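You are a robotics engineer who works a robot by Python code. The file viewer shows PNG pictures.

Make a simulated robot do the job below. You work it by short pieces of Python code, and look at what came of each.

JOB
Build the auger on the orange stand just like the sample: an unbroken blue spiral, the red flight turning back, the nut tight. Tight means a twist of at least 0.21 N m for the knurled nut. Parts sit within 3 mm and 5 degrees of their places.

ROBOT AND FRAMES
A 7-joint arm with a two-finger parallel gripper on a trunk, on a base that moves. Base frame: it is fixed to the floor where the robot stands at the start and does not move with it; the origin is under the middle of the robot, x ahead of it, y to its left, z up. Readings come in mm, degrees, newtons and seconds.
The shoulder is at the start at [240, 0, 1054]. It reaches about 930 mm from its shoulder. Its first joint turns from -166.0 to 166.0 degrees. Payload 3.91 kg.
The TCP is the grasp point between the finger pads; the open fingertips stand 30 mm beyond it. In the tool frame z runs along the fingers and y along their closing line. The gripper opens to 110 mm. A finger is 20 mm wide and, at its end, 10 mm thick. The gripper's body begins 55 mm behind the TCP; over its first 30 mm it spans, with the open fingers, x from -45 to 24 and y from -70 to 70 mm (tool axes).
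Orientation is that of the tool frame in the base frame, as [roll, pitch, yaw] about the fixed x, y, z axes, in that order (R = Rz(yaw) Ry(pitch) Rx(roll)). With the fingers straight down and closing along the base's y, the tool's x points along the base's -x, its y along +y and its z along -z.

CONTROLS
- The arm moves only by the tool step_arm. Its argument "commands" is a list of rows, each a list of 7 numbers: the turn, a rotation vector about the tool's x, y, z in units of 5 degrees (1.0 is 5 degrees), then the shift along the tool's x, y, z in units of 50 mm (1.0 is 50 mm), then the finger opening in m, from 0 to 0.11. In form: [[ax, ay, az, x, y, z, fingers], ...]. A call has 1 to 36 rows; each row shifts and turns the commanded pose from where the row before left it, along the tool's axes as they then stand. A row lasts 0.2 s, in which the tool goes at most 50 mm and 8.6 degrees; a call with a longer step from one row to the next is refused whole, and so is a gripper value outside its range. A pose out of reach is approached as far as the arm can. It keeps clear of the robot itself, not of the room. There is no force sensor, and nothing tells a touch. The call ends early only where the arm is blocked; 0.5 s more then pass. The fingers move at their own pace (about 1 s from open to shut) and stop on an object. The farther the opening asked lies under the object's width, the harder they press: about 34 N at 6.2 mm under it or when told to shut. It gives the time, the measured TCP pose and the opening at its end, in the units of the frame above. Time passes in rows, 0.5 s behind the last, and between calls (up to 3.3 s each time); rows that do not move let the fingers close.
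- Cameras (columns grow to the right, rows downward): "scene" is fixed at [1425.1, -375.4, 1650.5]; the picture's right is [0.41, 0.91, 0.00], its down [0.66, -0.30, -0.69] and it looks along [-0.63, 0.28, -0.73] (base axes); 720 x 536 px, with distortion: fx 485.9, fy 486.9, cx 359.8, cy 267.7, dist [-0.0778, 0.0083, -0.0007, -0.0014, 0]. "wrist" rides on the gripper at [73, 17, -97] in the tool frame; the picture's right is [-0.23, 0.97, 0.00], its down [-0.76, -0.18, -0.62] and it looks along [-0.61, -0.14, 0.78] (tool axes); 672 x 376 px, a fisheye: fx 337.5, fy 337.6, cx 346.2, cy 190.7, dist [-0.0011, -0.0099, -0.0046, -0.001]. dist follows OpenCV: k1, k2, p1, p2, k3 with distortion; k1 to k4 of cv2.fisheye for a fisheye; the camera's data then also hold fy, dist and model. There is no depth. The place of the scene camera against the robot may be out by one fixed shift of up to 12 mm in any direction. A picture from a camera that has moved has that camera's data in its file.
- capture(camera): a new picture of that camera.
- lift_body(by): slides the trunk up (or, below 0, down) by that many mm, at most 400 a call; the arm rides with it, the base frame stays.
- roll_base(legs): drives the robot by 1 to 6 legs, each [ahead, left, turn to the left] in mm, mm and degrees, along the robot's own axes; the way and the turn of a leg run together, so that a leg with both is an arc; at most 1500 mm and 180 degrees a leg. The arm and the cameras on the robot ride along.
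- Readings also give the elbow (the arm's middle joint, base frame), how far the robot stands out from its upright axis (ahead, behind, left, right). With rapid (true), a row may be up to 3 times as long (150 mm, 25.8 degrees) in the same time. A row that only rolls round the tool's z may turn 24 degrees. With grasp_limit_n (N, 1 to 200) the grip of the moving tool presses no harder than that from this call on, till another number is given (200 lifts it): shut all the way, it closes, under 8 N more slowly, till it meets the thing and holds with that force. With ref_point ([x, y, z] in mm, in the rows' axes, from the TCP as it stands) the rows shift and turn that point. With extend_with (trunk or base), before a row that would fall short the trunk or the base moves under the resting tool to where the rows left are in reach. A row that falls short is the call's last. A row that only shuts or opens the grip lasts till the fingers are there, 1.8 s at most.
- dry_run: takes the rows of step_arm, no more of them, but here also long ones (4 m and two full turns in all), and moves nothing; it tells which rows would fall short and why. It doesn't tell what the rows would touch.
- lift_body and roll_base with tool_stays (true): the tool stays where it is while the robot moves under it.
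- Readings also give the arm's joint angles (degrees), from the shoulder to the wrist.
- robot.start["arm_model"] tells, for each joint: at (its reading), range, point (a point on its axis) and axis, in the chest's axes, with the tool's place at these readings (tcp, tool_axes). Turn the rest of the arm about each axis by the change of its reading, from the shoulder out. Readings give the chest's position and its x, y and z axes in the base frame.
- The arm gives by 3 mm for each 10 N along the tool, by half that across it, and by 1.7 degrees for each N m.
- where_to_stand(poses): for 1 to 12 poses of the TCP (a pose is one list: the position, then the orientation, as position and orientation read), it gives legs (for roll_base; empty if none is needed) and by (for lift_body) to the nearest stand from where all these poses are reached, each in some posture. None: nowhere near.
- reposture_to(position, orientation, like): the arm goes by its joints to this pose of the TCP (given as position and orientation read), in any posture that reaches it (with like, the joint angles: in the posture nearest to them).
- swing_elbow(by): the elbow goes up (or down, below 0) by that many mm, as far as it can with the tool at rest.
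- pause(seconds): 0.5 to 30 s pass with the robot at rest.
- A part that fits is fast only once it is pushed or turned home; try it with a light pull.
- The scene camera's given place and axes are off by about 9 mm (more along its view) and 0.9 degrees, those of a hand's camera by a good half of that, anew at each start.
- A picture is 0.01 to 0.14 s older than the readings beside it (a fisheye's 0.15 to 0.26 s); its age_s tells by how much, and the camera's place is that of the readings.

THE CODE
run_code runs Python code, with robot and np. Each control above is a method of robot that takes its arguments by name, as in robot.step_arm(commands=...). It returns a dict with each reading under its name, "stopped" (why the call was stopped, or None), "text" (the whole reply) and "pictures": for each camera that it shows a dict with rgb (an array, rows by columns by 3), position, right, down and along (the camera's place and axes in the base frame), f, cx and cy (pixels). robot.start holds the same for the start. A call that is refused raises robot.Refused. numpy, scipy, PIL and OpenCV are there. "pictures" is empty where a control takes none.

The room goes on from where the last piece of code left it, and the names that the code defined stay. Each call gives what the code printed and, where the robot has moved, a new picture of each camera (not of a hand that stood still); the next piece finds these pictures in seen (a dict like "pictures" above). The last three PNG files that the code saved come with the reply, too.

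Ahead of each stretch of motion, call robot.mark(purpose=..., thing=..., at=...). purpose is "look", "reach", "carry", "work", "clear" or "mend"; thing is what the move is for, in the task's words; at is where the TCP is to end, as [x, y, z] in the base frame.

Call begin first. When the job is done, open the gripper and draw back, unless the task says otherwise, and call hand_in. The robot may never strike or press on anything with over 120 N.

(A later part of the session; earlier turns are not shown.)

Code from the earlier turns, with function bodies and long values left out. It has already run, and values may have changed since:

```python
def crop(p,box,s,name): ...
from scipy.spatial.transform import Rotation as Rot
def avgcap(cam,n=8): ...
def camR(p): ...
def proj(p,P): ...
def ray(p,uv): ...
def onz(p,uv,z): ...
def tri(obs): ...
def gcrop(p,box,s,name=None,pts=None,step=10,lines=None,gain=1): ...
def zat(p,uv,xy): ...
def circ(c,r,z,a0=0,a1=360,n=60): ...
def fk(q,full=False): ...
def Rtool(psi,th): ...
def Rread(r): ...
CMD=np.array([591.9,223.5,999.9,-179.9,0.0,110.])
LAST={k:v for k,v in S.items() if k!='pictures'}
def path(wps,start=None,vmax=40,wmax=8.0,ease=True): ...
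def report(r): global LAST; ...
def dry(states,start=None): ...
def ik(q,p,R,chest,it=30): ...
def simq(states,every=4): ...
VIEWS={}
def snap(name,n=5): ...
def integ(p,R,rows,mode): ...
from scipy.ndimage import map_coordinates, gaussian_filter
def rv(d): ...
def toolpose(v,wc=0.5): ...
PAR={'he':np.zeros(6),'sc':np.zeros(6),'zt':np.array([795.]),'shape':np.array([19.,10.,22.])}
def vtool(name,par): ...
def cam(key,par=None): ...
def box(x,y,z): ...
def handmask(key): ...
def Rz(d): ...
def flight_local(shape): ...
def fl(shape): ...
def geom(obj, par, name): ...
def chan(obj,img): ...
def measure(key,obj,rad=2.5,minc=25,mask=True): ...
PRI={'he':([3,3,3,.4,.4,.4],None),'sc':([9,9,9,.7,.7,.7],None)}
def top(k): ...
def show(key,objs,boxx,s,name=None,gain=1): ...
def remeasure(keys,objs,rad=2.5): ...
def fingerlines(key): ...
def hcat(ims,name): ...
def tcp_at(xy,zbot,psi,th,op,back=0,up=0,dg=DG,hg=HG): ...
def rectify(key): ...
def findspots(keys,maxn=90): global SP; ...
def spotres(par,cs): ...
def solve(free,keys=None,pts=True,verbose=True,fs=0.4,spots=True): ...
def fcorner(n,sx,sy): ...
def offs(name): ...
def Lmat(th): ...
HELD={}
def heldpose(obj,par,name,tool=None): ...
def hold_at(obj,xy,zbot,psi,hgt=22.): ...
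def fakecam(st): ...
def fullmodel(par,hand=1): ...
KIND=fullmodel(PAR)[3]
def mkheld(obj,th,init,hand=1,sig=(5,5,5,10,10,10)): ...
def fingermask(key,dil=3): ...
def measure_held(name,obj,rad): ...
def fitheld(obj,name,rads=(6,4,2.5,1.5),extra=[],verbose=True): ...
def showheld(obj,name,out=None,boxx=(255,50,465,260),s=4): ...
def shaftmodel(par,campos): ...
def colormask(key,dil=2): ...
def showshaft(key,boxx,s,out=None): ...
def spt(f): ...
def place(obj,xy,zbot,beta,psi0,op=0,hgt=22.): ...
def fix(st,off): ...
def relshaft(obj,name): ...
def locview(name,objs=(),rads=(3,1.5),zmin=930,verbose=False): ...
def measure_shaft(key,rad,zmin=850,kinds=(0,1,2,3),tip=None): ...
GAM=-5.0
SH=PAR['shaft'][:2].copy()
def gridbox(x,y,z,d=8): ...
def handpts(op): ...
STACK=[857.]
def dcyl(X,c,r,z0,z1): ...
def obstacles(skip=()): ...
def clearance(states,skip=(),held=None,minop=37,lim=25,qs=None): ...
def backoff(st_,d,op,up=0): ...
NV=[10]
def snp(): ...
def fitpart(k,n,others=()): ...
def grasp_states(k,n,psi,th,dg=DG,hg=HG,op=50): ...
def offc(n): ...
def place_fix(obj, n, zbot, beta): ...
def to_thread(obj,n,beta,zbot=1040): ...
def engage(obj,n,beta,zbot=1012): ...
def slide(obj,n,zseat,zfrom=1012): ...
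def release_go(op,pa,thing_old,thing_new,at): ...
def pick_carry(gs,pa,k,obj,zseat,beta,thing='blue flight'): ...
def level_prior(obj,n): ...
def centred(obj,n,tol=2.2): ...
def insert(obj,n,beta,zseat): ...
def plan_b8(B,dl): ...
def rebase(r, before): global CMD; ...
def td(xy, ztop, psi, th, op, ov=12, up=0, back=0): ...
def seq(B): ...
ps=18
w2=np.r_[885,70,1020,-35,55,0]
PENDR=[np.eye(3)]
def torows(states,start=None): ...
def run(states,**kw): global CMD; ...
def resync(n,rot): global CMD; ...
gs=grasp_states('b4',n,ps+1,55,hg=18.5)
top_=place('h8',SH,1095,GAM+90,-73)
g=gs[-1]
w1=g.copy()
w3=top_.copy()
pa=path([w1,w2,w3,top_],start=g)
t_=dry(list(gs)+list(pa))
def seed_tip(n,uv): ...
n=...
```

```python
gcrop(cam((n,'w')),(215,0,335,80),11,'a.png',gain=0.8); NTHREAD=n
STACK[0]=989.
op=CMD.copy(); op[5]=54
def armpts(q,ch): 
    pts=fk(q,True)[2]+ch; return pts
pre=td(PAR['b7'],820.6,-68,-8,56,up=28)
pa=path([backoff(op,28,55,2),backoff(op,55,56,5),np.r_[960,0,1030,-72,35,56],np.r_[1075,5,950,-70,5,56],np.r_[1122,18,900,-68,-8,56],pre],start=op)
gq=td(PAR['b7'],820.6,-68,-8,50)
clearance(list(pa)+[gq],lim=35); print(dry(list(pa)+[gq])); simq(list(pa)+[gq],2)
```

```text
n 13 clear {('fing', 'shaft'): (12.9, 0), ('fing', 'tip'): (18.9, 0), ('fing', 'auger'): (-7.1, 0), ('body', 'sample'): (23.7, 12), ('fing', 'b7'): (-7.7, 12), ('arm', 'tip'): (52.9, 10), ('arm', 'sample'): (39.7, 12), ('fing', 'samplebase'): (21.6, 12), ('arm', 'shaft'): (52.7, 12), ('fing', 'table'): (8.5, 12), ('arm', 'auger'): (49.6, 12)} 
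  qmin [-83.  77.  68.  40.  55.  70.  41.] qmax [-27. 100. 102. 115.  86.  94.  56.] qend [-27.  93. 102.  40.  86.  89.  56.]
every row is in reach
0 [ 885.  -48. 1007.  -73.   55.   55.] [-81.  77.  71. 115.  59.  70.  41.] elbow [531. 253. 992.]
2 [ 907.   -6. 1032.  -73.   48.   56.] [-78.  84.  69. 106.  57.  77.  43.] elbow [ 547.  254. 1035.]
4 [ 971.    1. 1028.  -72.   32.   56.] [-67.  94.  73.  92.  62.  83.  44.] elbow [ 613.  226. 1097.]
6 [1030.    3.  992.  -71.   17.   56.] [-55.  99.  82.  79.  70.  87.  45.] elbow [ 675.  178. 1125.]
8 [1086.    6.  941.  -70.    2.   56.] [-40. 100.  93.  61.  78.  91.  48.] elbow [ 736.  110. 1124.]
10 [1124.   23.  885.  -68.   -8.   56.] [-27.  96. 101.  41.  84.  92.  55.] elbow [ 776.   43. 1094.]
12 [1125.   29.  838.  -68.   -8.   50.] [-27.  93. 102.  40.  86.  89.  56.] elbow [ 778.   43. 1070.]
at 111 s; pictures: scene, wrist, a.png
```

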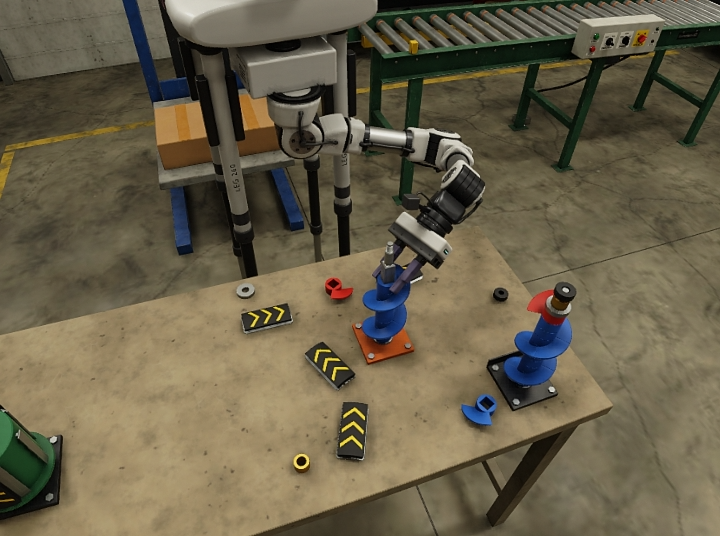

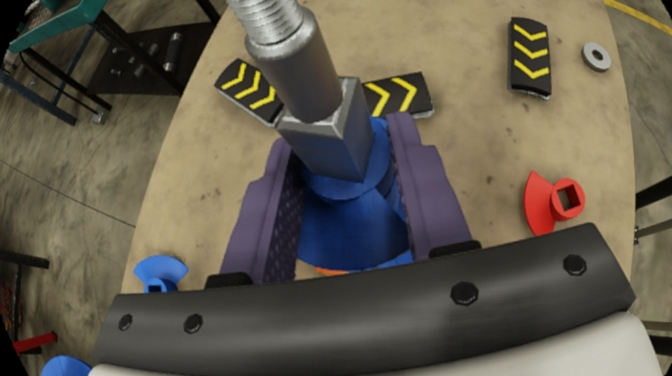

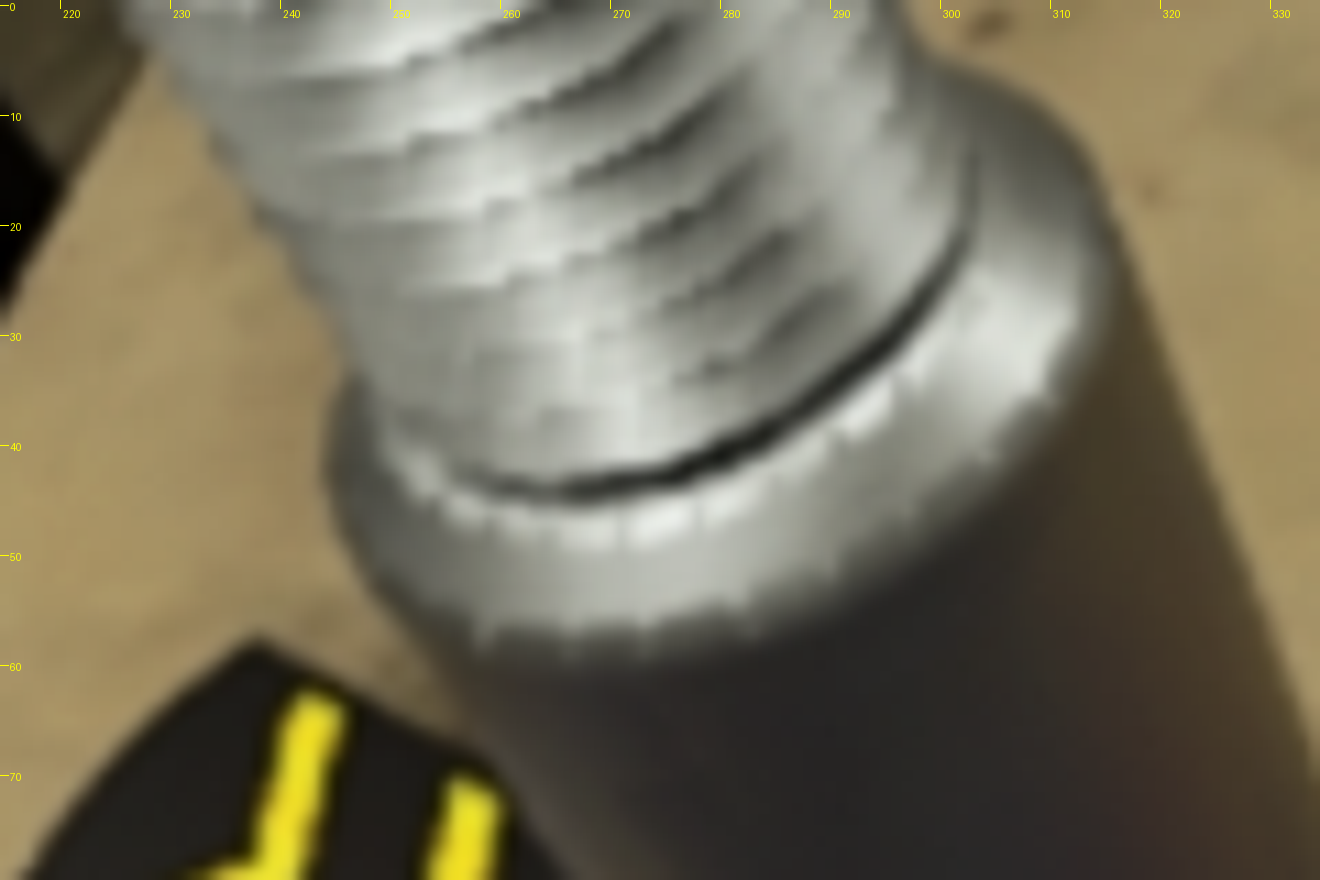

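```python
release_go(op,pa[:7],'blue flight','blue flight',gq)
clearance(list(pa[7:])+[gq],lim=35)
el=LAST['elbow']; assert el[1]>150 and el[2]<1160
run(pa[7:]); n=snp(); fitpart('b7',n); show((n,'w'),['b7'],(240,50,460,260),4,'a.png')
gcrop(cam((n,'s')),(430,230,600,440),5,'b.png',gain=1.3)
```

```text
t 111.9 stopped None pos [890.8, -62.6, 996.4] dpos [ 1.2 -0.4  0.9] drot [-0.46  0.04  0.07] open 53.5 q [-79.5, 76.3, 72.8, 115.3, 60.6, 68.0, 40.5] elbow [537.5, 249.8, 987.2] chest [342.1, -90.7, 1061.3]
t 114.1 stopped None pos [1029.3, 2.4, 990.6] dpos [-0.9 -0.4 -0.9] drot [-0.23  0.32  0.15] open 55.7 q [-54.6, 99.1, 81.9, 78.6, 70.2, 87.8, 44.7] elbow [674.5, 174.8, 1124.4] chest [342.2, -90.7, 1061.3]
n 6 clear {('body', 'sample'): (23.7, 5), ('fing', 'b7'): (-7.7, 5), ('arm', 'tip'): (53.4, 3), ('arm', 'sample'): (39.6, 5), ('fing', 'samplebase'): (21.6, 5), ('fing', 'table'): (8.5, 5), ('arm', 'shaft'): (53.1, 5), ('arm', 'auger'): (49.7, 5)} 
  qmin [-48.  92.  87.  40.  75.  89.  46.] qmax [-27. 100. 102.  71.  86.  94.  56.] qend [-27.  92. 102.  40.  86.  89.  55.]
t 115.6 stopped None pos [1124.5, 30.7, 864.8] dpos [-0.6  2.  -1.6] drot [-0.2   0.24 -0.06] open 55.7 q [-27.4, 94.4, 100.6, 40.1, 85.4, 91.2, 56.0] elbow [779.0, 44.5, 1081.3] chest [342.1, -90.8, 1061.3]
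b7 [1123.03   32.62  -73.57] +- [0.49 0.53 0.85]
{'v48w:b7': (41, 0.35)} spot rms None
moved [-0.79  0.82  1.  ] offs [array([ 0.06,  1.1 , -2.23]), array([-0.23,  0.21, -0.05])]
at 116 s; pictures: scene, wrist, a.png, b.png
```

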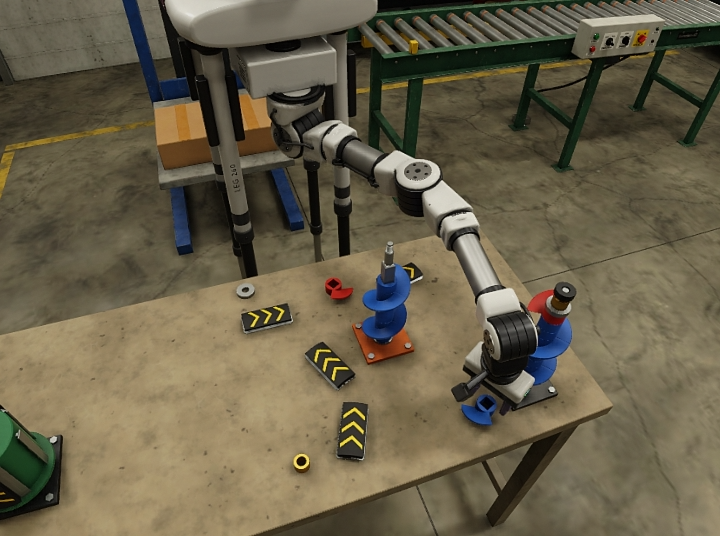

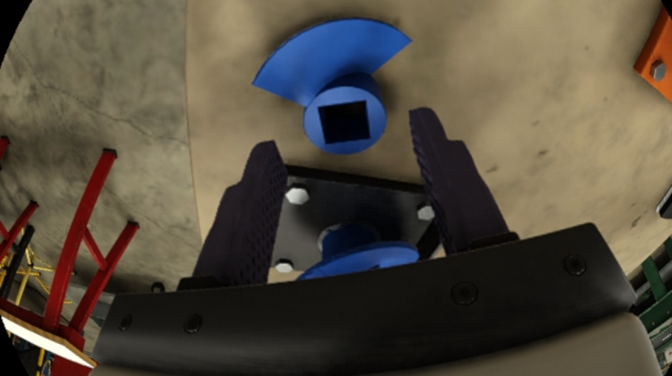

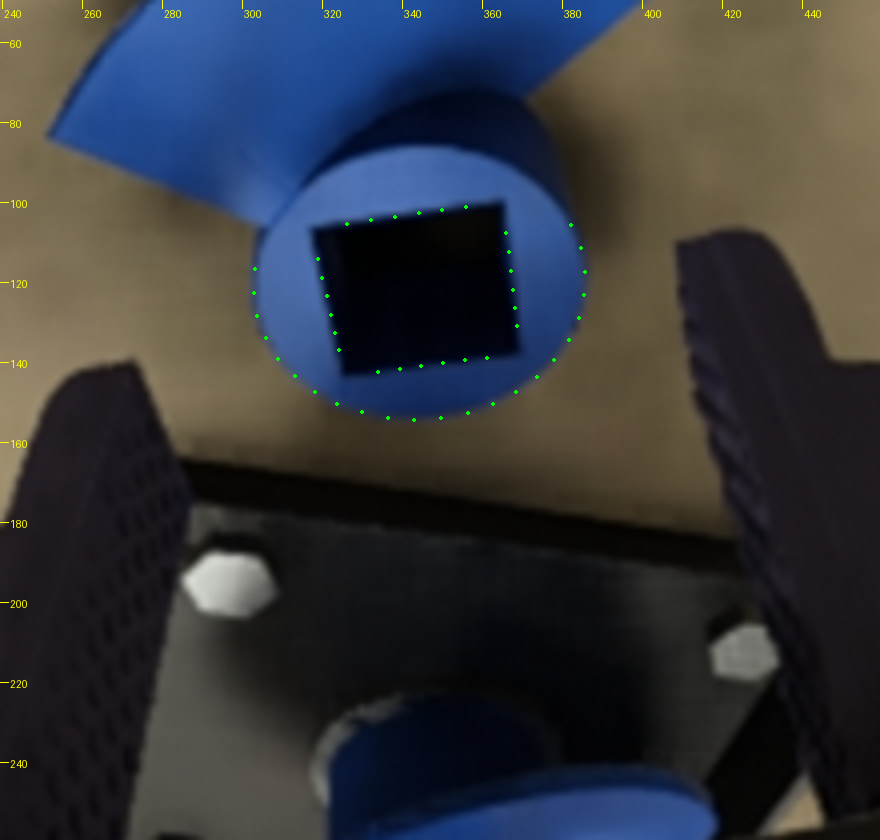

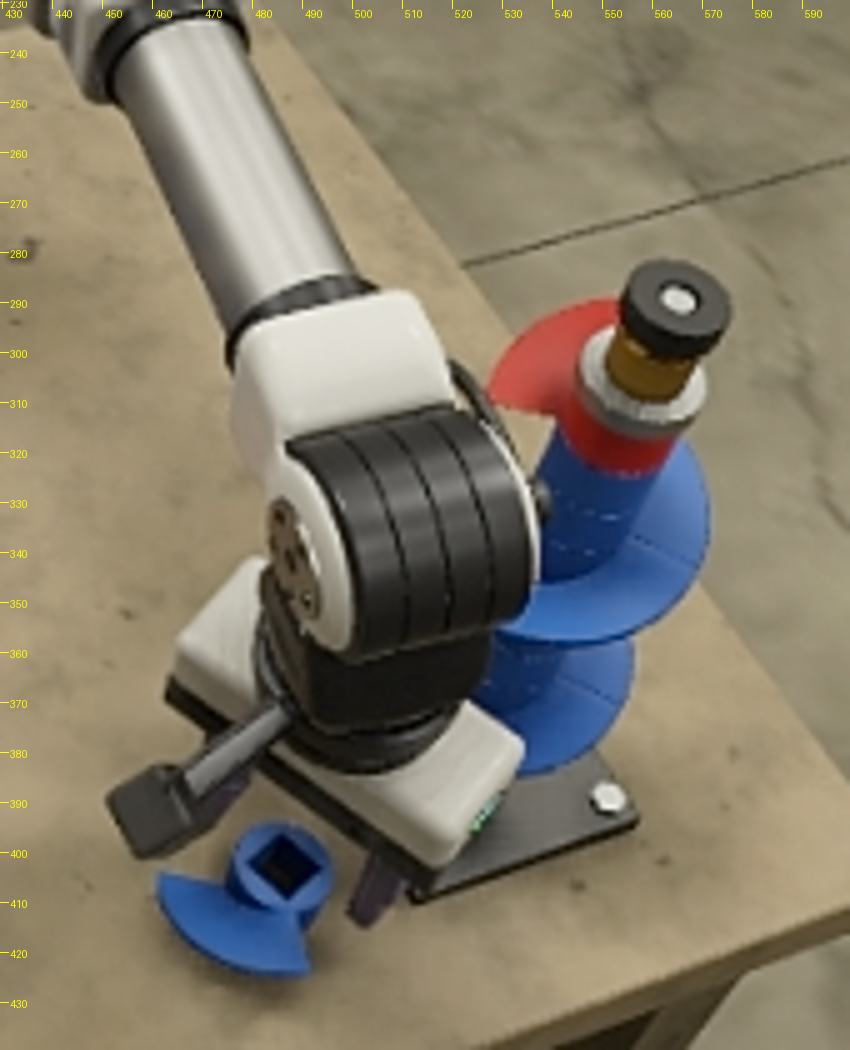

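```python
_mh=measure_held
def measure_held(name,obj,rad):
    o=_mh(name,obj,rad)
    if HELD[obj]<30: o=o[np.isin(KIND[o[:,0].astype(int)],(0,2))]
    return o
def td_grasp(xy,ztop,n,psi,th,op,ov=12.5):
    g=fix(td(xy,ztop,psi,th,op,ov=ov),offs(n)[0]); cl=g.copy(); cl[5]=0
    return list(path([g],vmax=14))+[g,cl,cl]
def td_nom(th,ov=12.5): t=np.radians(th); return [(30-ov/2)*np.sin(t),0,-(30-ov/2)*np.cos(t)+ov/2]
gs=td_grasp(PAR['b7'],820.6,n,-68,-8,48); clearance(gs,skip=('b7',))
mkheld('h9',-8,td_nom(-8)+[PAR['b7'][2]+68,0,0],sig=(3,3,2,5,1,1))
top_=fix(place('h9',SH,1094,GAM+180,-179),[1,0,-1.5]); g=gs[-1]; print(top_)
w1=g.copy(); w1[:3]+=[-6,-8,45]; w2=np.r_[1040,-25,1020,-115,-8,0]; w3=top_.copy(); w3[:3]+=[55,15,0]; w3[3]+=18
pa=path([w1,w2,w3,top_],start=g); clearance(pa,skip=('b7',),held='h9',lim=30); print(dry(list(gs)+list(pa)))
```

```text
n 6 clear {('fing', 'samplebase'): (21.4, 2), ('body', 'sample'): (23.6, 5), ('arm', 'sample'): (39.9, 2), ('fing', 'table'): (10.2, 2)} 
  qmin [-28.  93. 101.  41.  86.  89.  55.] qmax [-28.  94. 101.  41.  86.  91.  56.] qend [-28.  93. 101.  41.  86.  89.  55.]
[ 890.85384286  -78.55595296 1134.76886663 -179.42670081   -8.
    0.        ]
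n 17 clear {('fing', 'samplebase'): (24.3, 0), ('fing', 'table'): (29.3, 0), ('body', 'sample'): (25.8, 0), ('held', 'samplebase'): (18.3, 0), ('held', 'table'): (21.3, 0), ('arm', 'sample'): (46.5, 0), ('held', 'tip'): (15.7, 15), ('fing', 'tip'): (25.1, 15)} 
  qmin [-59.  94.  64.  42.  68.  91.  53.] qmax [-28. 115. 101. 103.  86. 103. 127.] qend [-59. 112.  64. 103.  68. 103. 127.]
every row is in reach
at 116 s; pictures: scene, wrist
```

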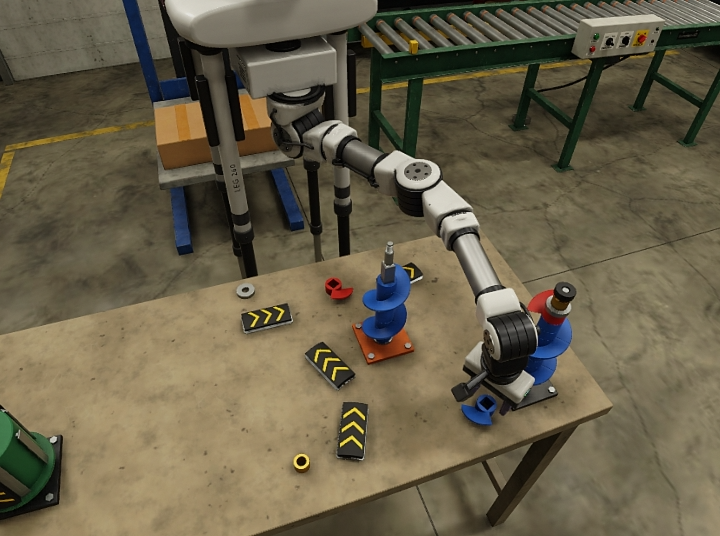

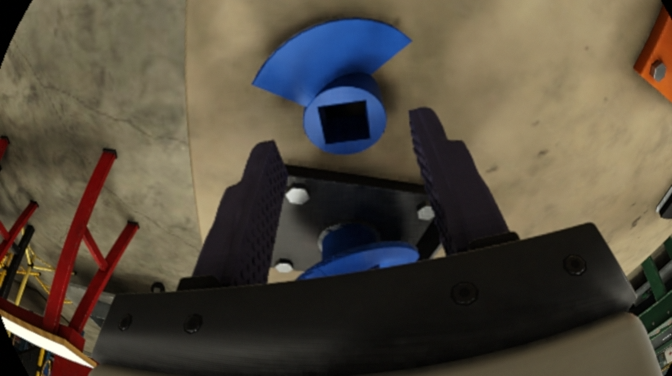

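```python
n=pick_carry(gs,pa,'b7','h9',989,GAM+180)
hcat([gcrop(cam((m,'w')),(245,25,455,235),3.5,gain=1.6,step=20) for m in('v%d'%(NV[0]-2),n)],'b.png')
```

```text
t 117.4 stopped None pos [1122.7, 26.7, 839.4] dpos [-1.5 -1.8 -0.7] drot [-0.2   0.24 -0.06] open 36.3 q [-27.4, 92.5, 101.3, 40.7, 86.1, 89.3, 55.3] elbow [778.1, 47.9, 1071.2] chest [342.1, -90.7, 1061.3]
h9 [ -4.45   0.01 -17.39  -5.9   -0.16   0.01] +- [0.43 0.1  0.49 0.55 0.54 0.44]
{'v49w:h9': (53, 0.3)} spot rms None
t 121.3 stopped None pos [892.8, -78.1, 1134.3] dpos [ 1.9  0.5 -0.5] drot [-0.2  0.4  0.2] open 36.3 q [-58.2, 111.4, 63.4, 102.1, 68.2, 104.7, 127.1] elbow [642.9, 172.7, 1202.5] chest [342.8, -90.6, 1057.1]
h9 [ -3.77  -0.24 -16.69  -5.66   0.26  -0.38] +- [0.52 0.13 0.56 0.68 0.61 0.62]
{'v50w:h9': (40, 0.33)} spot rms None
hub top [ 896.   -78.3 1117. ] bottom-shaft [0.56 0.06] top-shaft [0.87 0.22] zbot 1095.0 beta 175.2 tilt [0.8 0.4]
in-hand change [ 0.68 -0.25  0.7   0.24  0.42 -0.39] (array([ 1.53315058, -0.00009417, -1.03623321]), array([-0.14894725,  0.42113431,  0.25747698]))
at 121 s; pictures: scene, wrist, a.png, b.png
```

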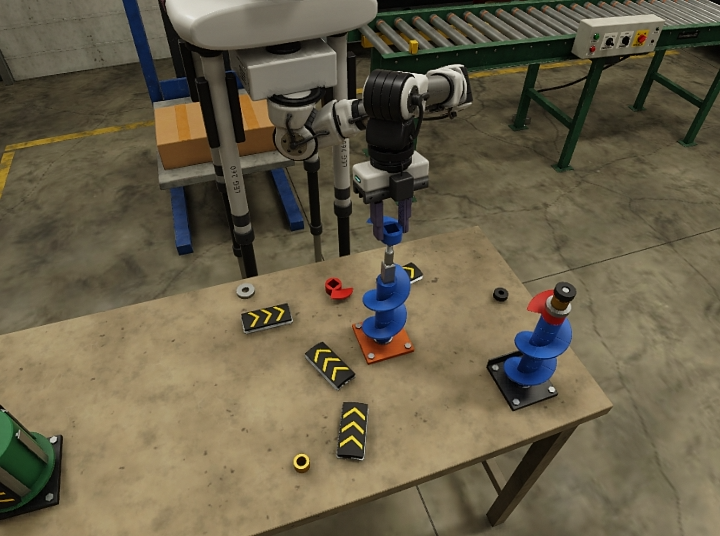

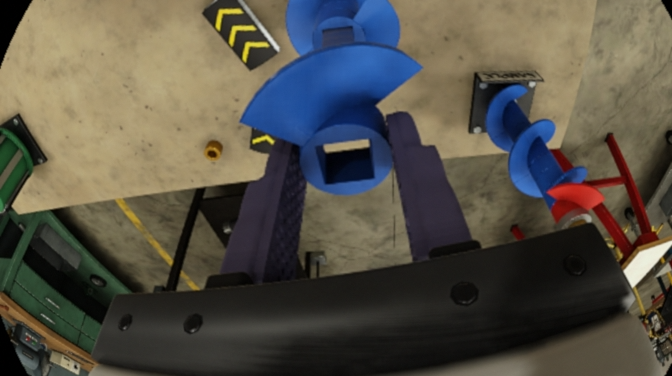

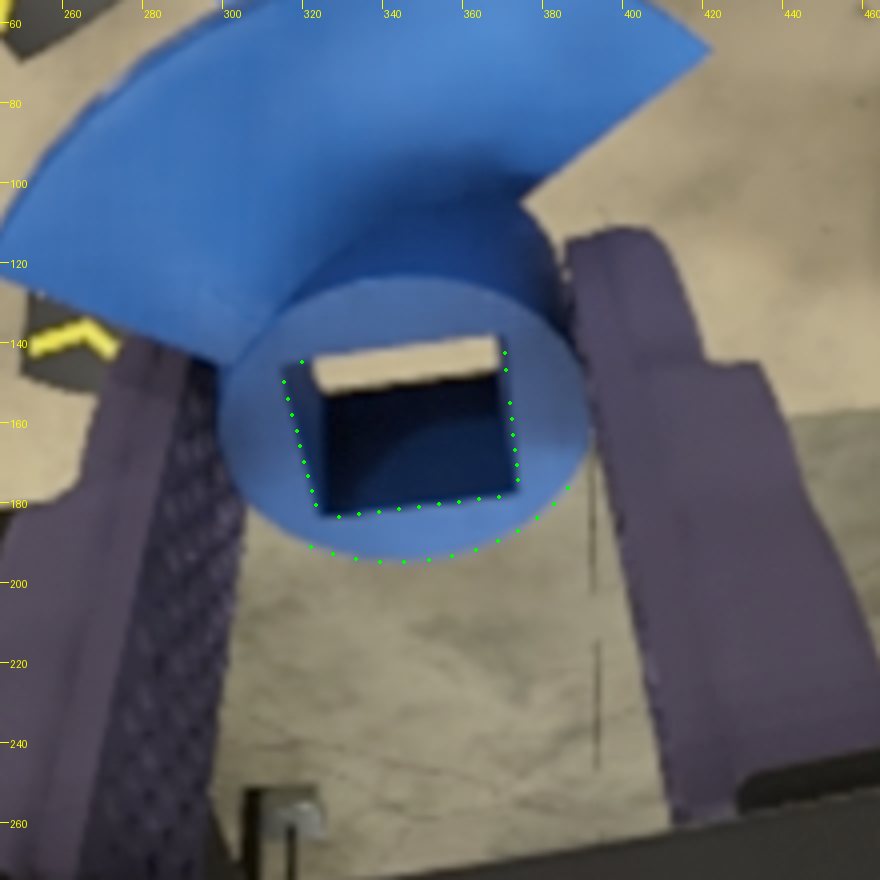

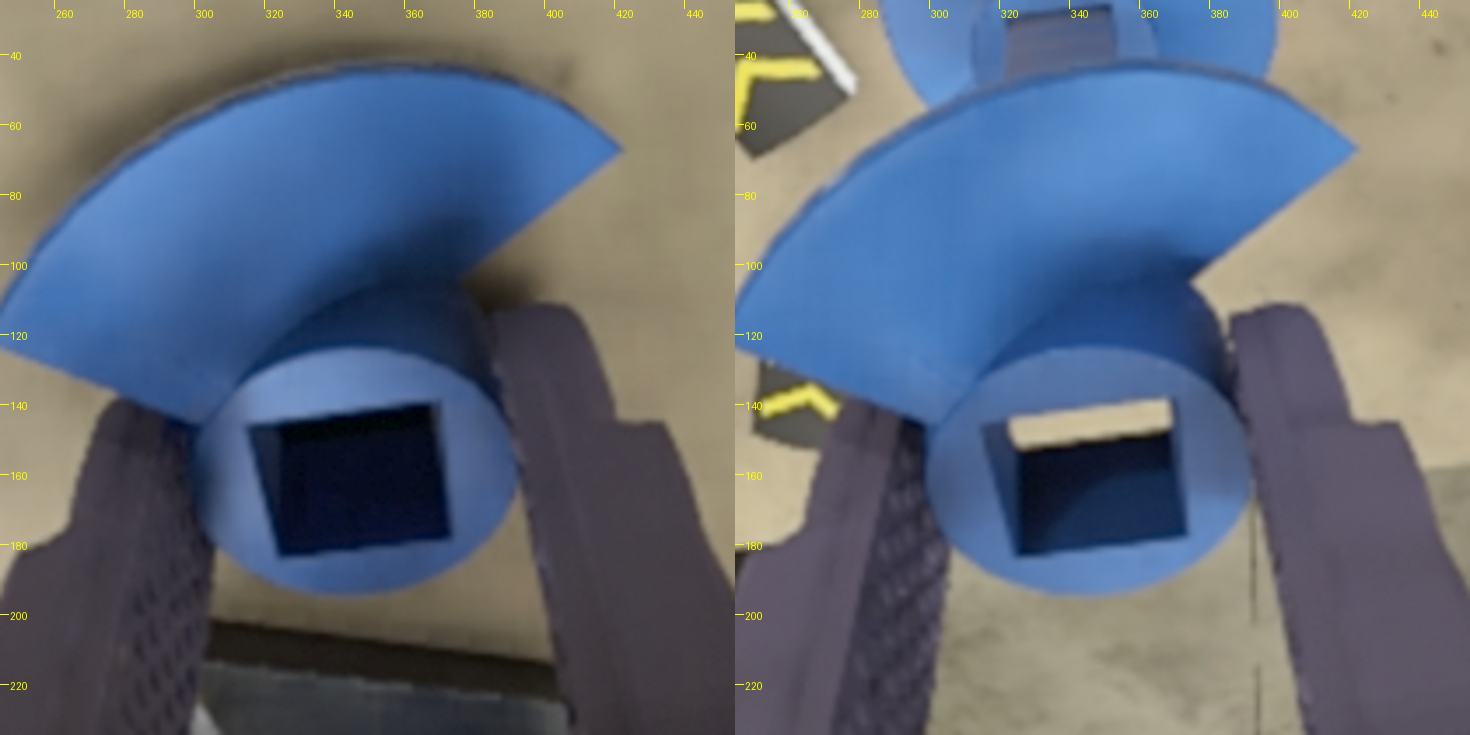

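```python
def find_tip(n):
    cm=cam((n,'w')); X=circ(SH,5,PAR['sdim'][4],n=25)[:-1]; uv=proj(cm,X); c=uv.mean(0); nr=(uv-c)/np.linalg.norm(uv-c,axis=1)[:,None]; img=cm['f32']; best=(-1,None)
    for du in np.arange(-9,9.1,.5):
        for dv in np.arange(-9,9.1,.5):
            a=uv+[du,dv]-1.2*nr; b=uv+[du,dv]+1.2*nr
            A=np.array([map_coordinates(img[...,k],[a[:,1],a[:,0]],order=1) for k in range(3)]); B=np.array([map_coordinates(img[...,k],[b[:,1],b[:,0]],order=1) for k in range(3)])
            sc_=np.sqrt(np.linalg.norm(A-B,axis=0)).mean()-0.15*A.std(1).mean()
            if sc_>best[0]: best=(sc_,np.array([du,dv]))
    print('tip shift px',best[1],round(best[0],1)); seed_tip(n,proj(cm,[*SH,PAR['sdim'][4]])[0]+best[1])
def to_thread(obj,n,beta,zbot=1040):
    g=place_fix(obj,n,zbot,beta); g1=place_fix(obj,n,1083,beta); print('step',(g-CMD).round(1))
    run(path([g1,g],vmax=16)); n=snp(); fitheld(obj,n,rads=(2.5,1.5)); find_tip(n); locview(n,rads=(2,1.5),verbose=True); relshaft(obj,n); print(offs(n))
    hcat([showheld(obj,n,boxx=(265,55,455,270)),showshaft((n,'w'),(290,100,420,260),5)],'a.png'); return n
PAR['h9']=np.array([-4.6,0,-17.7,-5.8,0,0]); PRI['h9']=([1,1,.3,.5,.15,.15],PAR['h9'].copy()); fitheld('h9',n,rads=(1.5,))
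n=to_thread('h9',n,GAM+180,1044)
```

```text
h9 [ -4.62  -0.03 -17.6   -5.53  -0.    -0.  ] +- [0.26 0.08 0.25 0.4  0.15 0.15]
{'v50w:h9': (42, 0.35)} spot rms None
step [ -1.8  -0.  -50.1  -0.3  -0.4   0. ]
t 122.6 stopped None pos [891.3, -77.5, 1083.8] dpos [ 2.3  1.1 -0.8] drot [-0.    0.23  0.03] open 36.3 q [-59.9, 107.5, 66.5, 108.6, 72.1, 100.7, 125.5] elbow [639.1, 189.5, 1179.3] chest [342.7, -90.5, 1057.1]
h9 [ -4.47  -0.07 -17.48  -5.65  -0.     0.02] +- [0.24 0.08 0.25 0.39 0.15 0.14]
{'v51w:h9': (39, 0.5)} spot rms None
tip shift px [ 1.  -1.5] 10.3
n_v51 [ 0.18 -0.47  0.4  -0.   -0.   -0.  ] +- [0.34 0.11 0.34 0.1  0.1  0.1 ]
{'v51w:shaftw': (16, 0.19)} spot rms None
hub top [ 895.2  -78.7 1066.8] bottom-shaft [ 0.11 -0.2 ] top-shaft [-0.   -0.22] zbot 1044.8 beta 174.6 tilt [-0.3 -0.1]
(array([ 1.60045631, -0.26693513, -0.34872766]), array([0.05700633, 0.15748506, 0.02316561]))
at 123 s; pictures: scene, wrist, a.png
```

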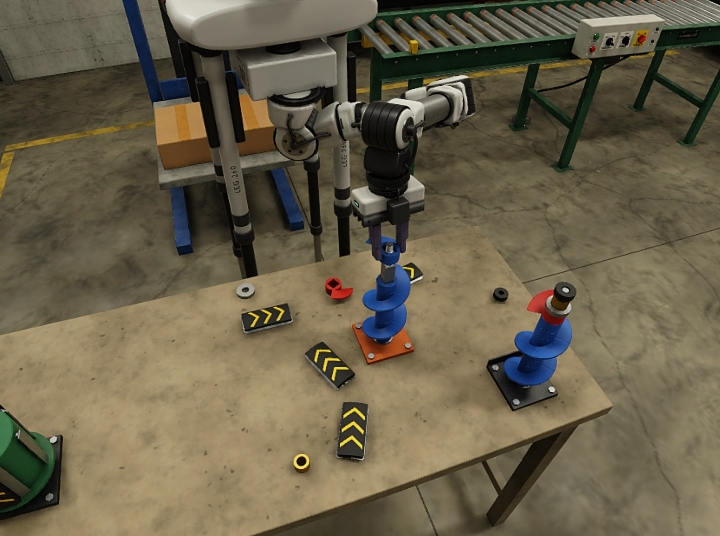

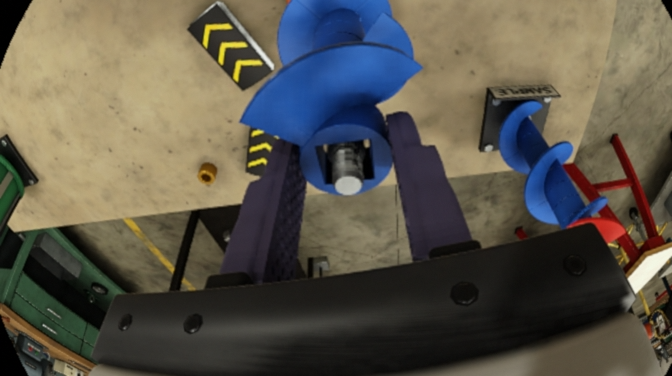

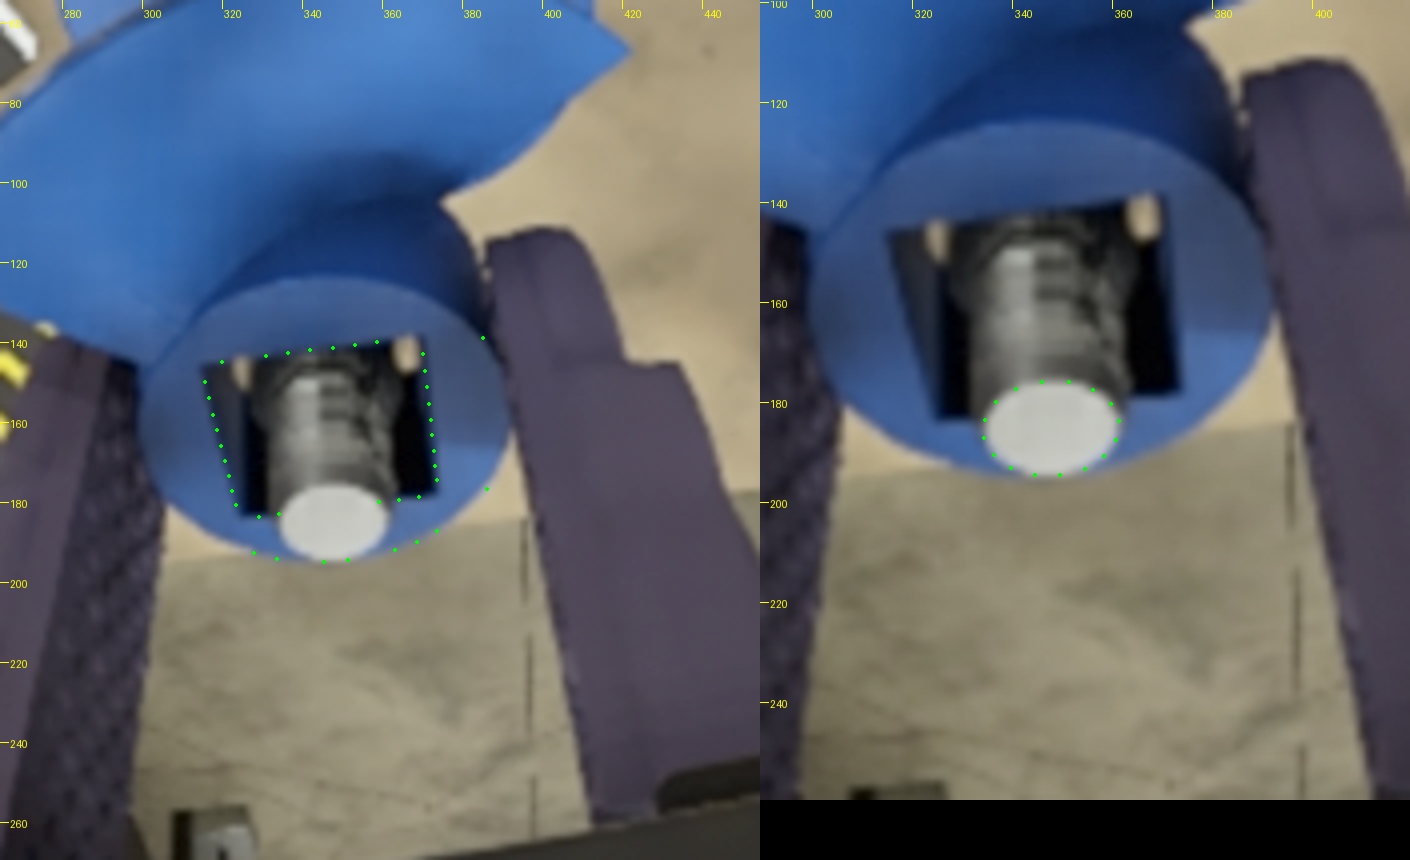

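```python
n,ok=engage('h9',n,GAM+180,1016); print('engaged',ok)
if ok: n=slide('h9',n,988.5,1016)
```

```text
t 124.1 stopped None pos [890.1, -79.2, 1057.4] dpos [ 1.  -0.8  1.6] drot [-0.2   0.13  0.15] open 36.3 q [-60.3, 105.4, 68.8, 111.0, 74.2, 98.7, 124.3] elbow [638.6, 192.0, 1163.7] chest [342.7, -90.4, 1057.1]
hub top [ 895.   -78.8 1039.7] bottom-shaft [-0.12 -0.37] top-shaft [-0.16 -0.27] zbot 1017.7 beta 175.1 tilt [-0.1  0.2]
in-hand change [ 0.06  0.02  0.03 -0.06  0.    0.  ] (array([ 1.4853901 , -0.44895749,  1.35520718]), array([-0.24584053,  0.0794016 ,  0.15390807]))
engaged True
t 124.9 stopped None pos [890.4, -78.4, 1029.3] dpos [ 1.3 -0.   1. ] drot [-0.1   0.14  0.16] open 36.3 q [-60.7, 103.5, 71.4, 113.5, 76.7, 96.6, 123.4] elbow [643.1, 195.8, 1151.6] chest [342.8, -90.3, 1057.1]
at 125 s; pictures: scene, wrist, a.png
```

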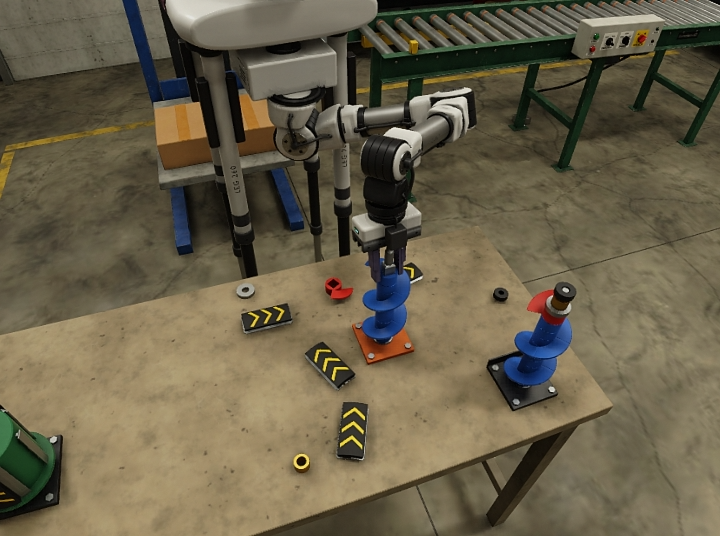

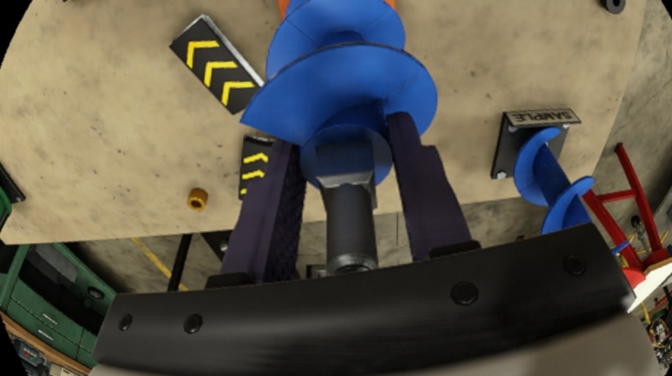

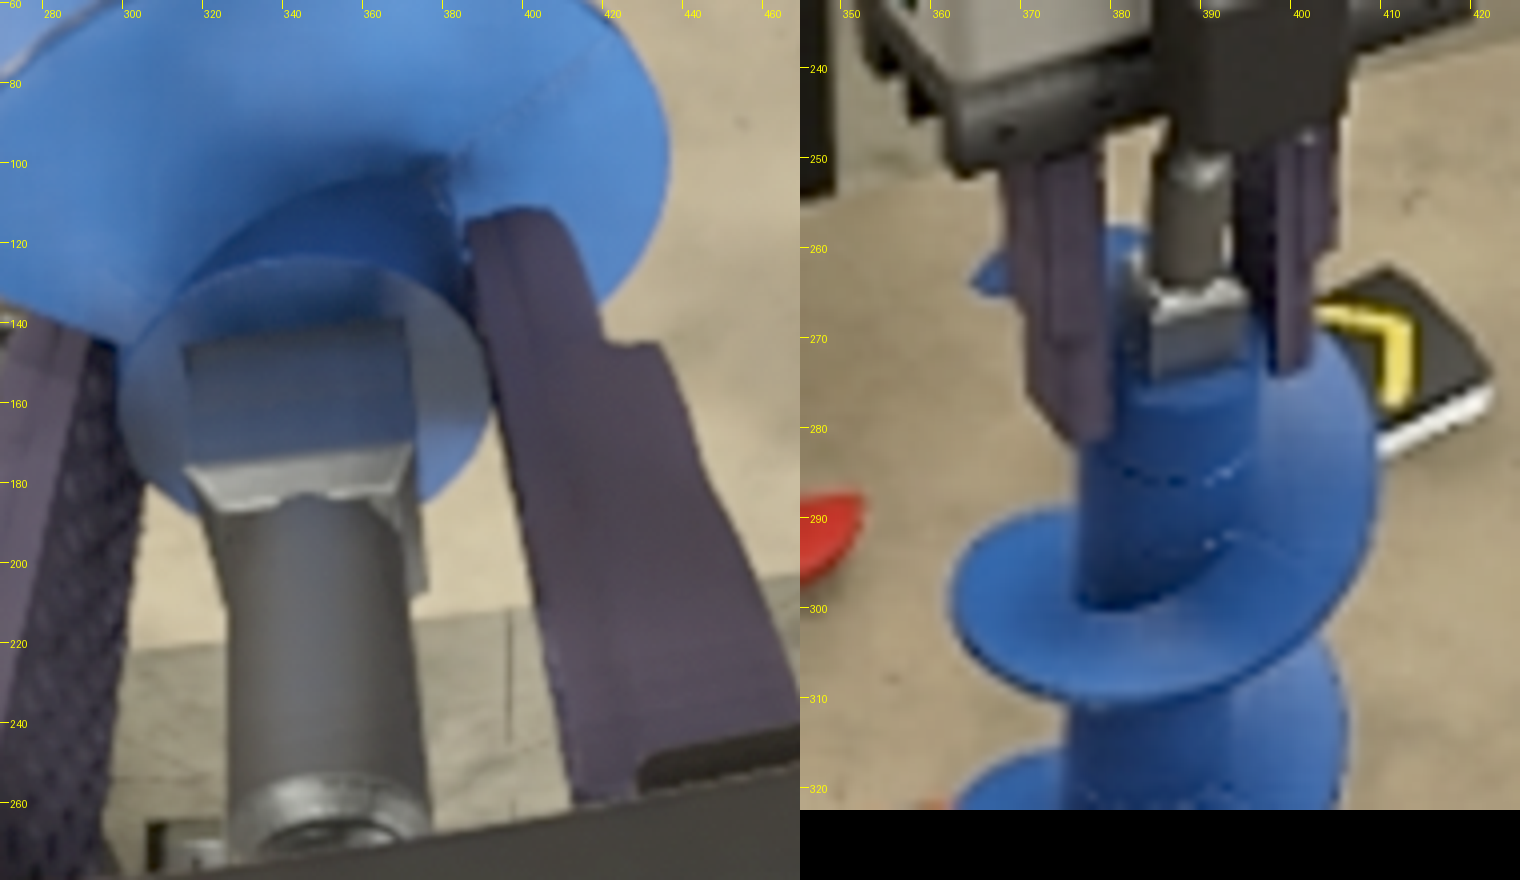

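```python
STACK[0]=1011.
op=CMD.copy(); op[5]=54
OFF=np.array([1.0,-0.3,0.0])
pre=fix(td(PAR['red'],820.6,-170,10,56,up=28),OFF); gq=td(PAR['red'],820.6,-170,10,48)
w1=op.copy(); w1[2]+=28; w1[0]-=3; w2=op.copy(); w2[:3]+=[-60,-4,36]; w2[4]=-4
pa=path([w1,w2,np.r_[755,-110,985,-173,6,56],pre],start=op,vmax=38); clearance(list(pa)+[gq]); t_=dry(list(pa)+[gq]); print(t_); print(pa.round(0))
```

```text
n 11 clear {('fing', 'shaft'): (12.8, 0), ('fing', 'tip'): (18.8, 0), ('fing', 'auger'): (4.3, 0), ('body', 'tip'): (22.0, 0), ('fing', 'red'): (-10.4, 10), ('fing', 'table'): (8.2, 10)} 
  qmin [-66.  94.  64. 112.  62.  85.  97.] qmax [-61. 106.  95. 139.  81. 102. 124.] qend [-65.  94.  95. 139.  81.  85.  97.]
every row is in reach
[[ 888.  -78. 1046. -179.   -8.   54.]
 [ 861.  -80. 1062. -179.   -7.   54.]
 [ 825.  -83. 1064. -179.   -4.   54.]
 [ 795.  -92. 1046. -178.    0.   55.]
 [ 773. -101. 1019. -175.    3.   55.]
 [ 756. -109.  988. -173.    6.   56.]
 [ 743. -115.  955. -172.    8.   56.]
 [ 733. -119.  920. -171.    9.   56.]
 [ 727. -121.  884. -170.   10.   56.]
 [ 725. -121.  866. -170.   10.   56.]]
at 125 s; pictures: scene, wrist
```

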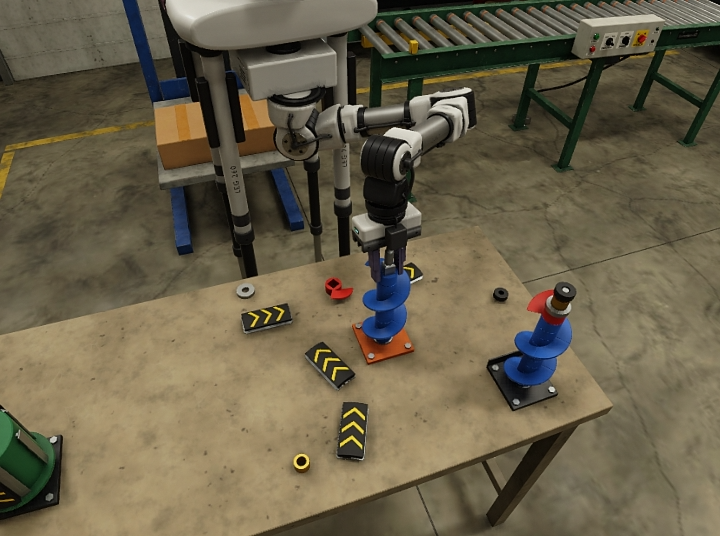

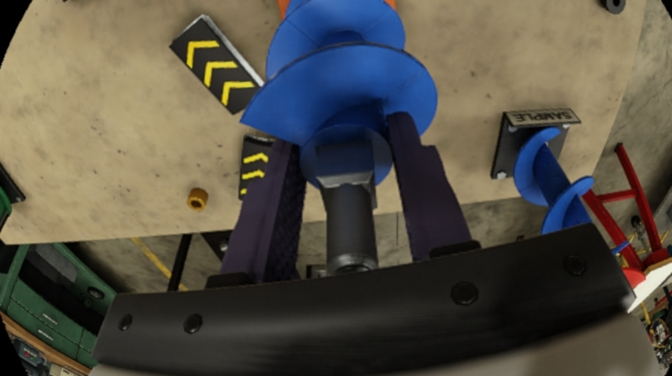

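```python
pa[0,2]=1051; pa[0,0]=889; pa[1,0]=872; pa[1,2]=1066; pa[2,0]=836; pa[2,2]=1068; pa[3,0]=802; pa[3,2]=1050
release_go(op,pa,'blue flight','red flight',gq)
n=snp(); fitpart('red',n); show((n,'w'),['red'],(240,50,460,260),4,'a.png'); gcrop(cam((n,'s')),(345,235,425,365),8,'b.png',gain=1.3)
gs=td_grasp(PAR['red'],820.6,n,-170,10,48,ov=13.5); clearance(gs,skip=('red',))
mkheld('hred',10,td_nom(10,13.5)+[PAR['red'][2]+170,0,0],hand=-1,sig=(3,3,2,5,1,1))
top_=fix(place('hred',SH,1094,GAM+180,-18),[1,0,-1]); g=gs[-1]; print(top_)
w1=g.copy(); w1[:3]+=[2,0,40]; w1[3]+=10; w2=np.r_[775,-108,1040,-85,10,0]; w3=top_.copy(); w3[:3]+=[-55,-12,0]; w3[3]-=18
pa=path([w1,w2,w3,top_],start=g); clearance(pa,skip=('red',),held='hred',lim=30); print(dry(list(gs)+list(pa)))
```

```text
t 125.7 stopped None pos [890.3, -78.8, 1029.2] dpos [ 1.2 -0.4  0.9] drot [-0.1   0.14  0.16] open 54.5 q [-60.7, 103.5, 71.4, 113.5, 76.7, 96.6, 123.4] elbow [643.1, 195.8, 1151.6] chest [342.7, -90.5, 1057.1]
t 128.2 stopped None pos [726.1, -123.9, 868.6] dpos [ 0.6 -2.6  2.4] drot [-0.13  0.18  0.12] open 56.7 q [-64.6, 96.2, 89.0, 138.4, 75.0, 87.0, 96.8] elbow [628.1, 219.9, 1093.5] chest [342.3, -89.6, 1053.3]
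red [ 721.43 -121.51   23.35] +- [0.49 0.48 0.79]
{'v54w:red': (46, 0.19)} spot rms None
moved [-0.95  0.82  0.25] offs [array([ 1.18, -2.7 ,  2.1 ]), array([-0.21,  0.17,  0.21])]
n 7 clear {('fing', 'table'): (4.6, 6)} 
  qmin [-65.  94.  90. 139.  76.  85.  97.] qmax [-65.  96.  95. 139.  81.  87.  97.] qend [-65.  94.  95. 139.  81.  85.  97.]
[ 890.32708022  -77.25164094 1133.14678026  -18.35308966   10.
    0.        ]
n 20 clear {('fing', 'table'): (21.7, 0), ('held', 'table'): (15.1, 0), ('fing', 'tip'): (24.7, 18), ('held', 'tip'): (15.2, 18)} 
  qmin [-80.  95.  65. 103.  43.  77. -17.] qmax [-66. 139.  92. 139.  78.  86.  94.] qend [-72. 139.  79. 103.  43.  77. -17.]
every row is in reach
at 128 s; pictures: scene, wrist, a.png, b.png
```

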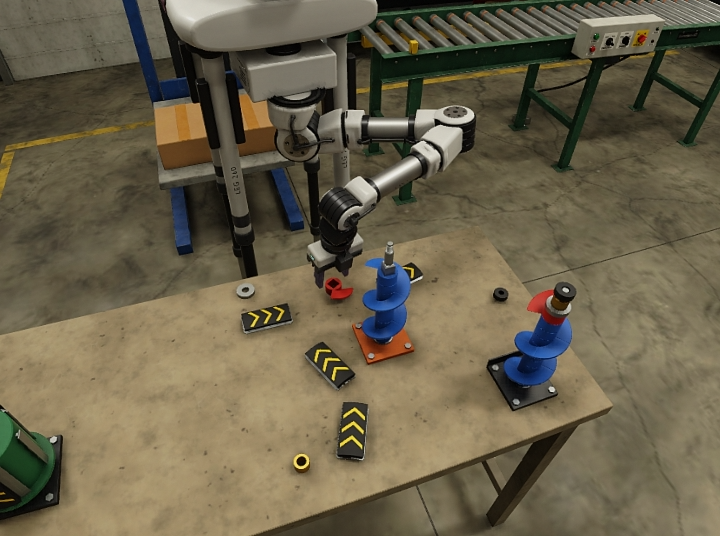

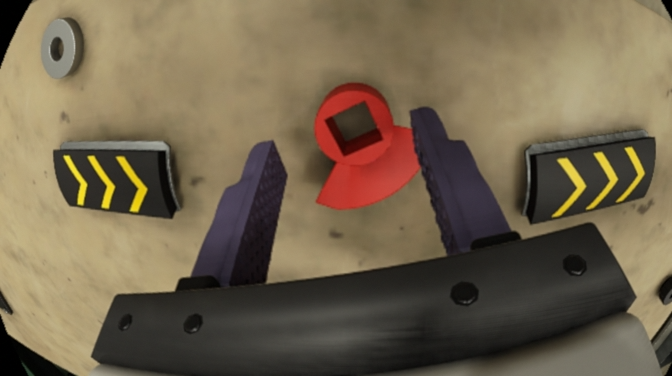

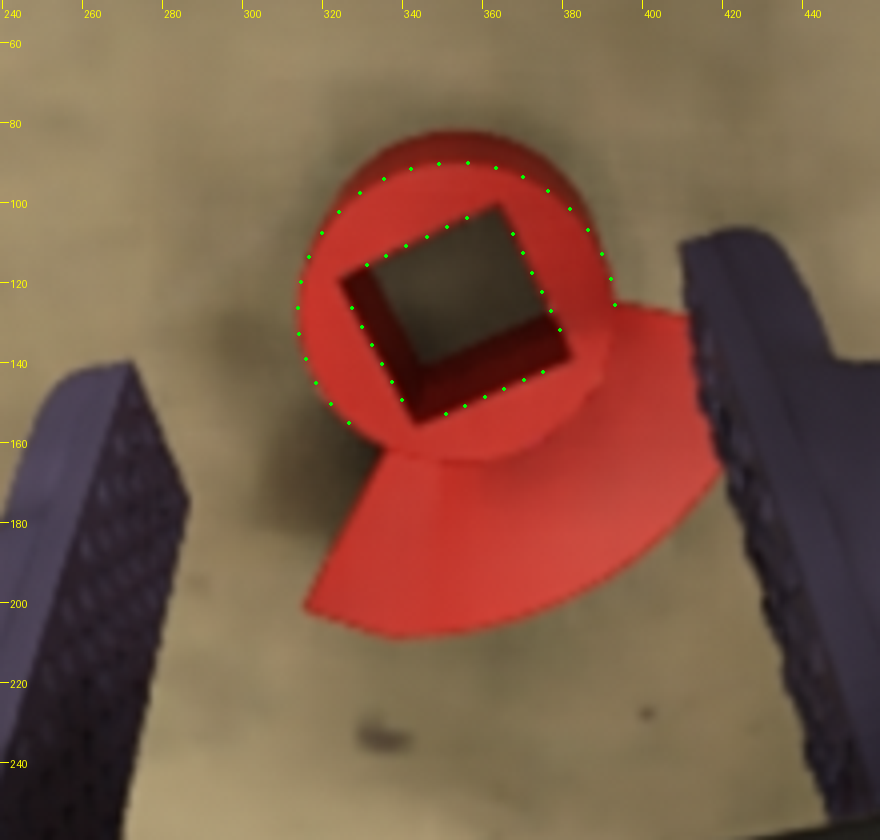

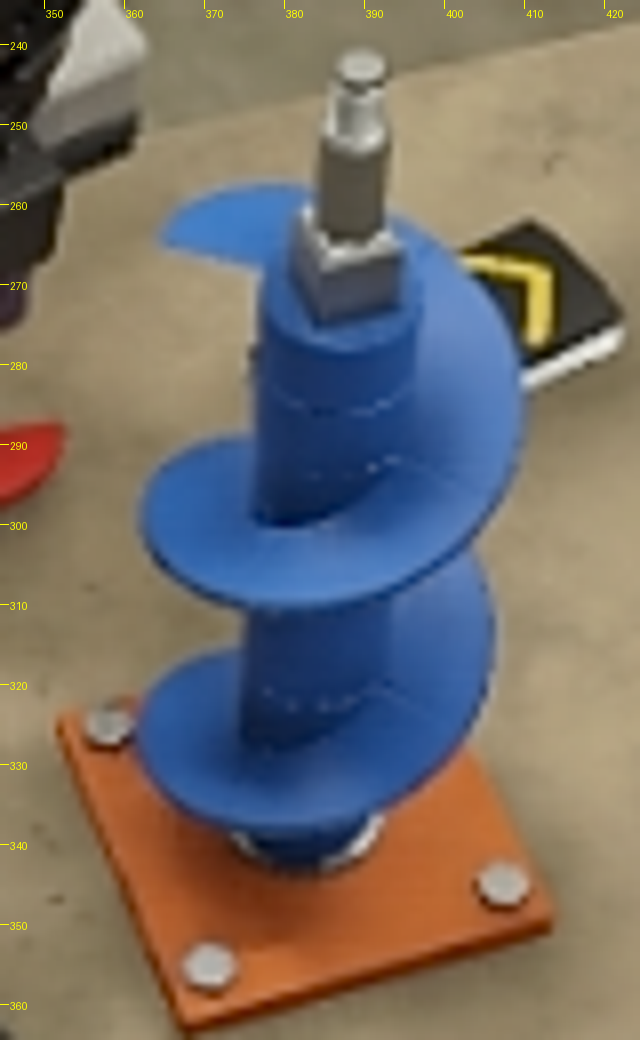

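```python
n=pick_carry(gs,pa,'red','hred',1011,GAM+180,'red flight')
hcat([gcrop(cam((m,'w')),(245,65,455,275),3.5,gain=1.6,step=20) for m in('v%d'%(NV[0]-2),n)],'b.png')
```

```text
t 130.5 stopped None pos [724.9, -120.4, 837.6] dpos [ 0.7 -2.3  3. ] drot [-0.13  0.18  0.12] open 36.6 q [-64.9, 94.2, 94.4, 138.8, 80.3, 84.9, 97.2] elbow [628.0, 220.6, 1078.2] chest [342.3, -89.6, 1053.3]
hred [  3.75   0.05 -15.26 192.71  -0.17   0.  ] +- [0.19 0.09 0.51 0.51 0.73 0.75]
{'v55w:hred': (52, 0.24)} spot rms None
t 134.9 stopped None pos [894.5, -78.0, 1136.1] dpos [ 4.2 -0.7  3. ] drot [0.   0.   0.35] open 36.6 q [-62.2, 115.3, 65.3, 102.7, 64.0, 97.4, -31.4] elbow [622.2, 178.1, 1221.8] chest [340.9, -90.0, 1054.6]
hred [  3.39   0.2  -15.83 193.34  -0.29   0.53] +- [0.22 0.11 0.56 0.56 0.8  0.81]
{'v56w:hred': (43, 0.51)} spot rms None
hub top [ 897.1  -79.4 1119.5] bottom-shaft [ 1.74 -0.95] top-shaft [ 1.98 -0.9 ] zbot 1097.5 beta 175.3 tilt [0.6 0.1]
in-hand change [-0.36  0.15 -0.57  0.63 -0.12  0.53] (array([ 3.53724434, -1.3106936 ,  2.16703603]), array([-0.02522275,  0.03632657,  0.2968351 ]))
at 135 s; pictures: scene, wrist, a.png, b.png
```

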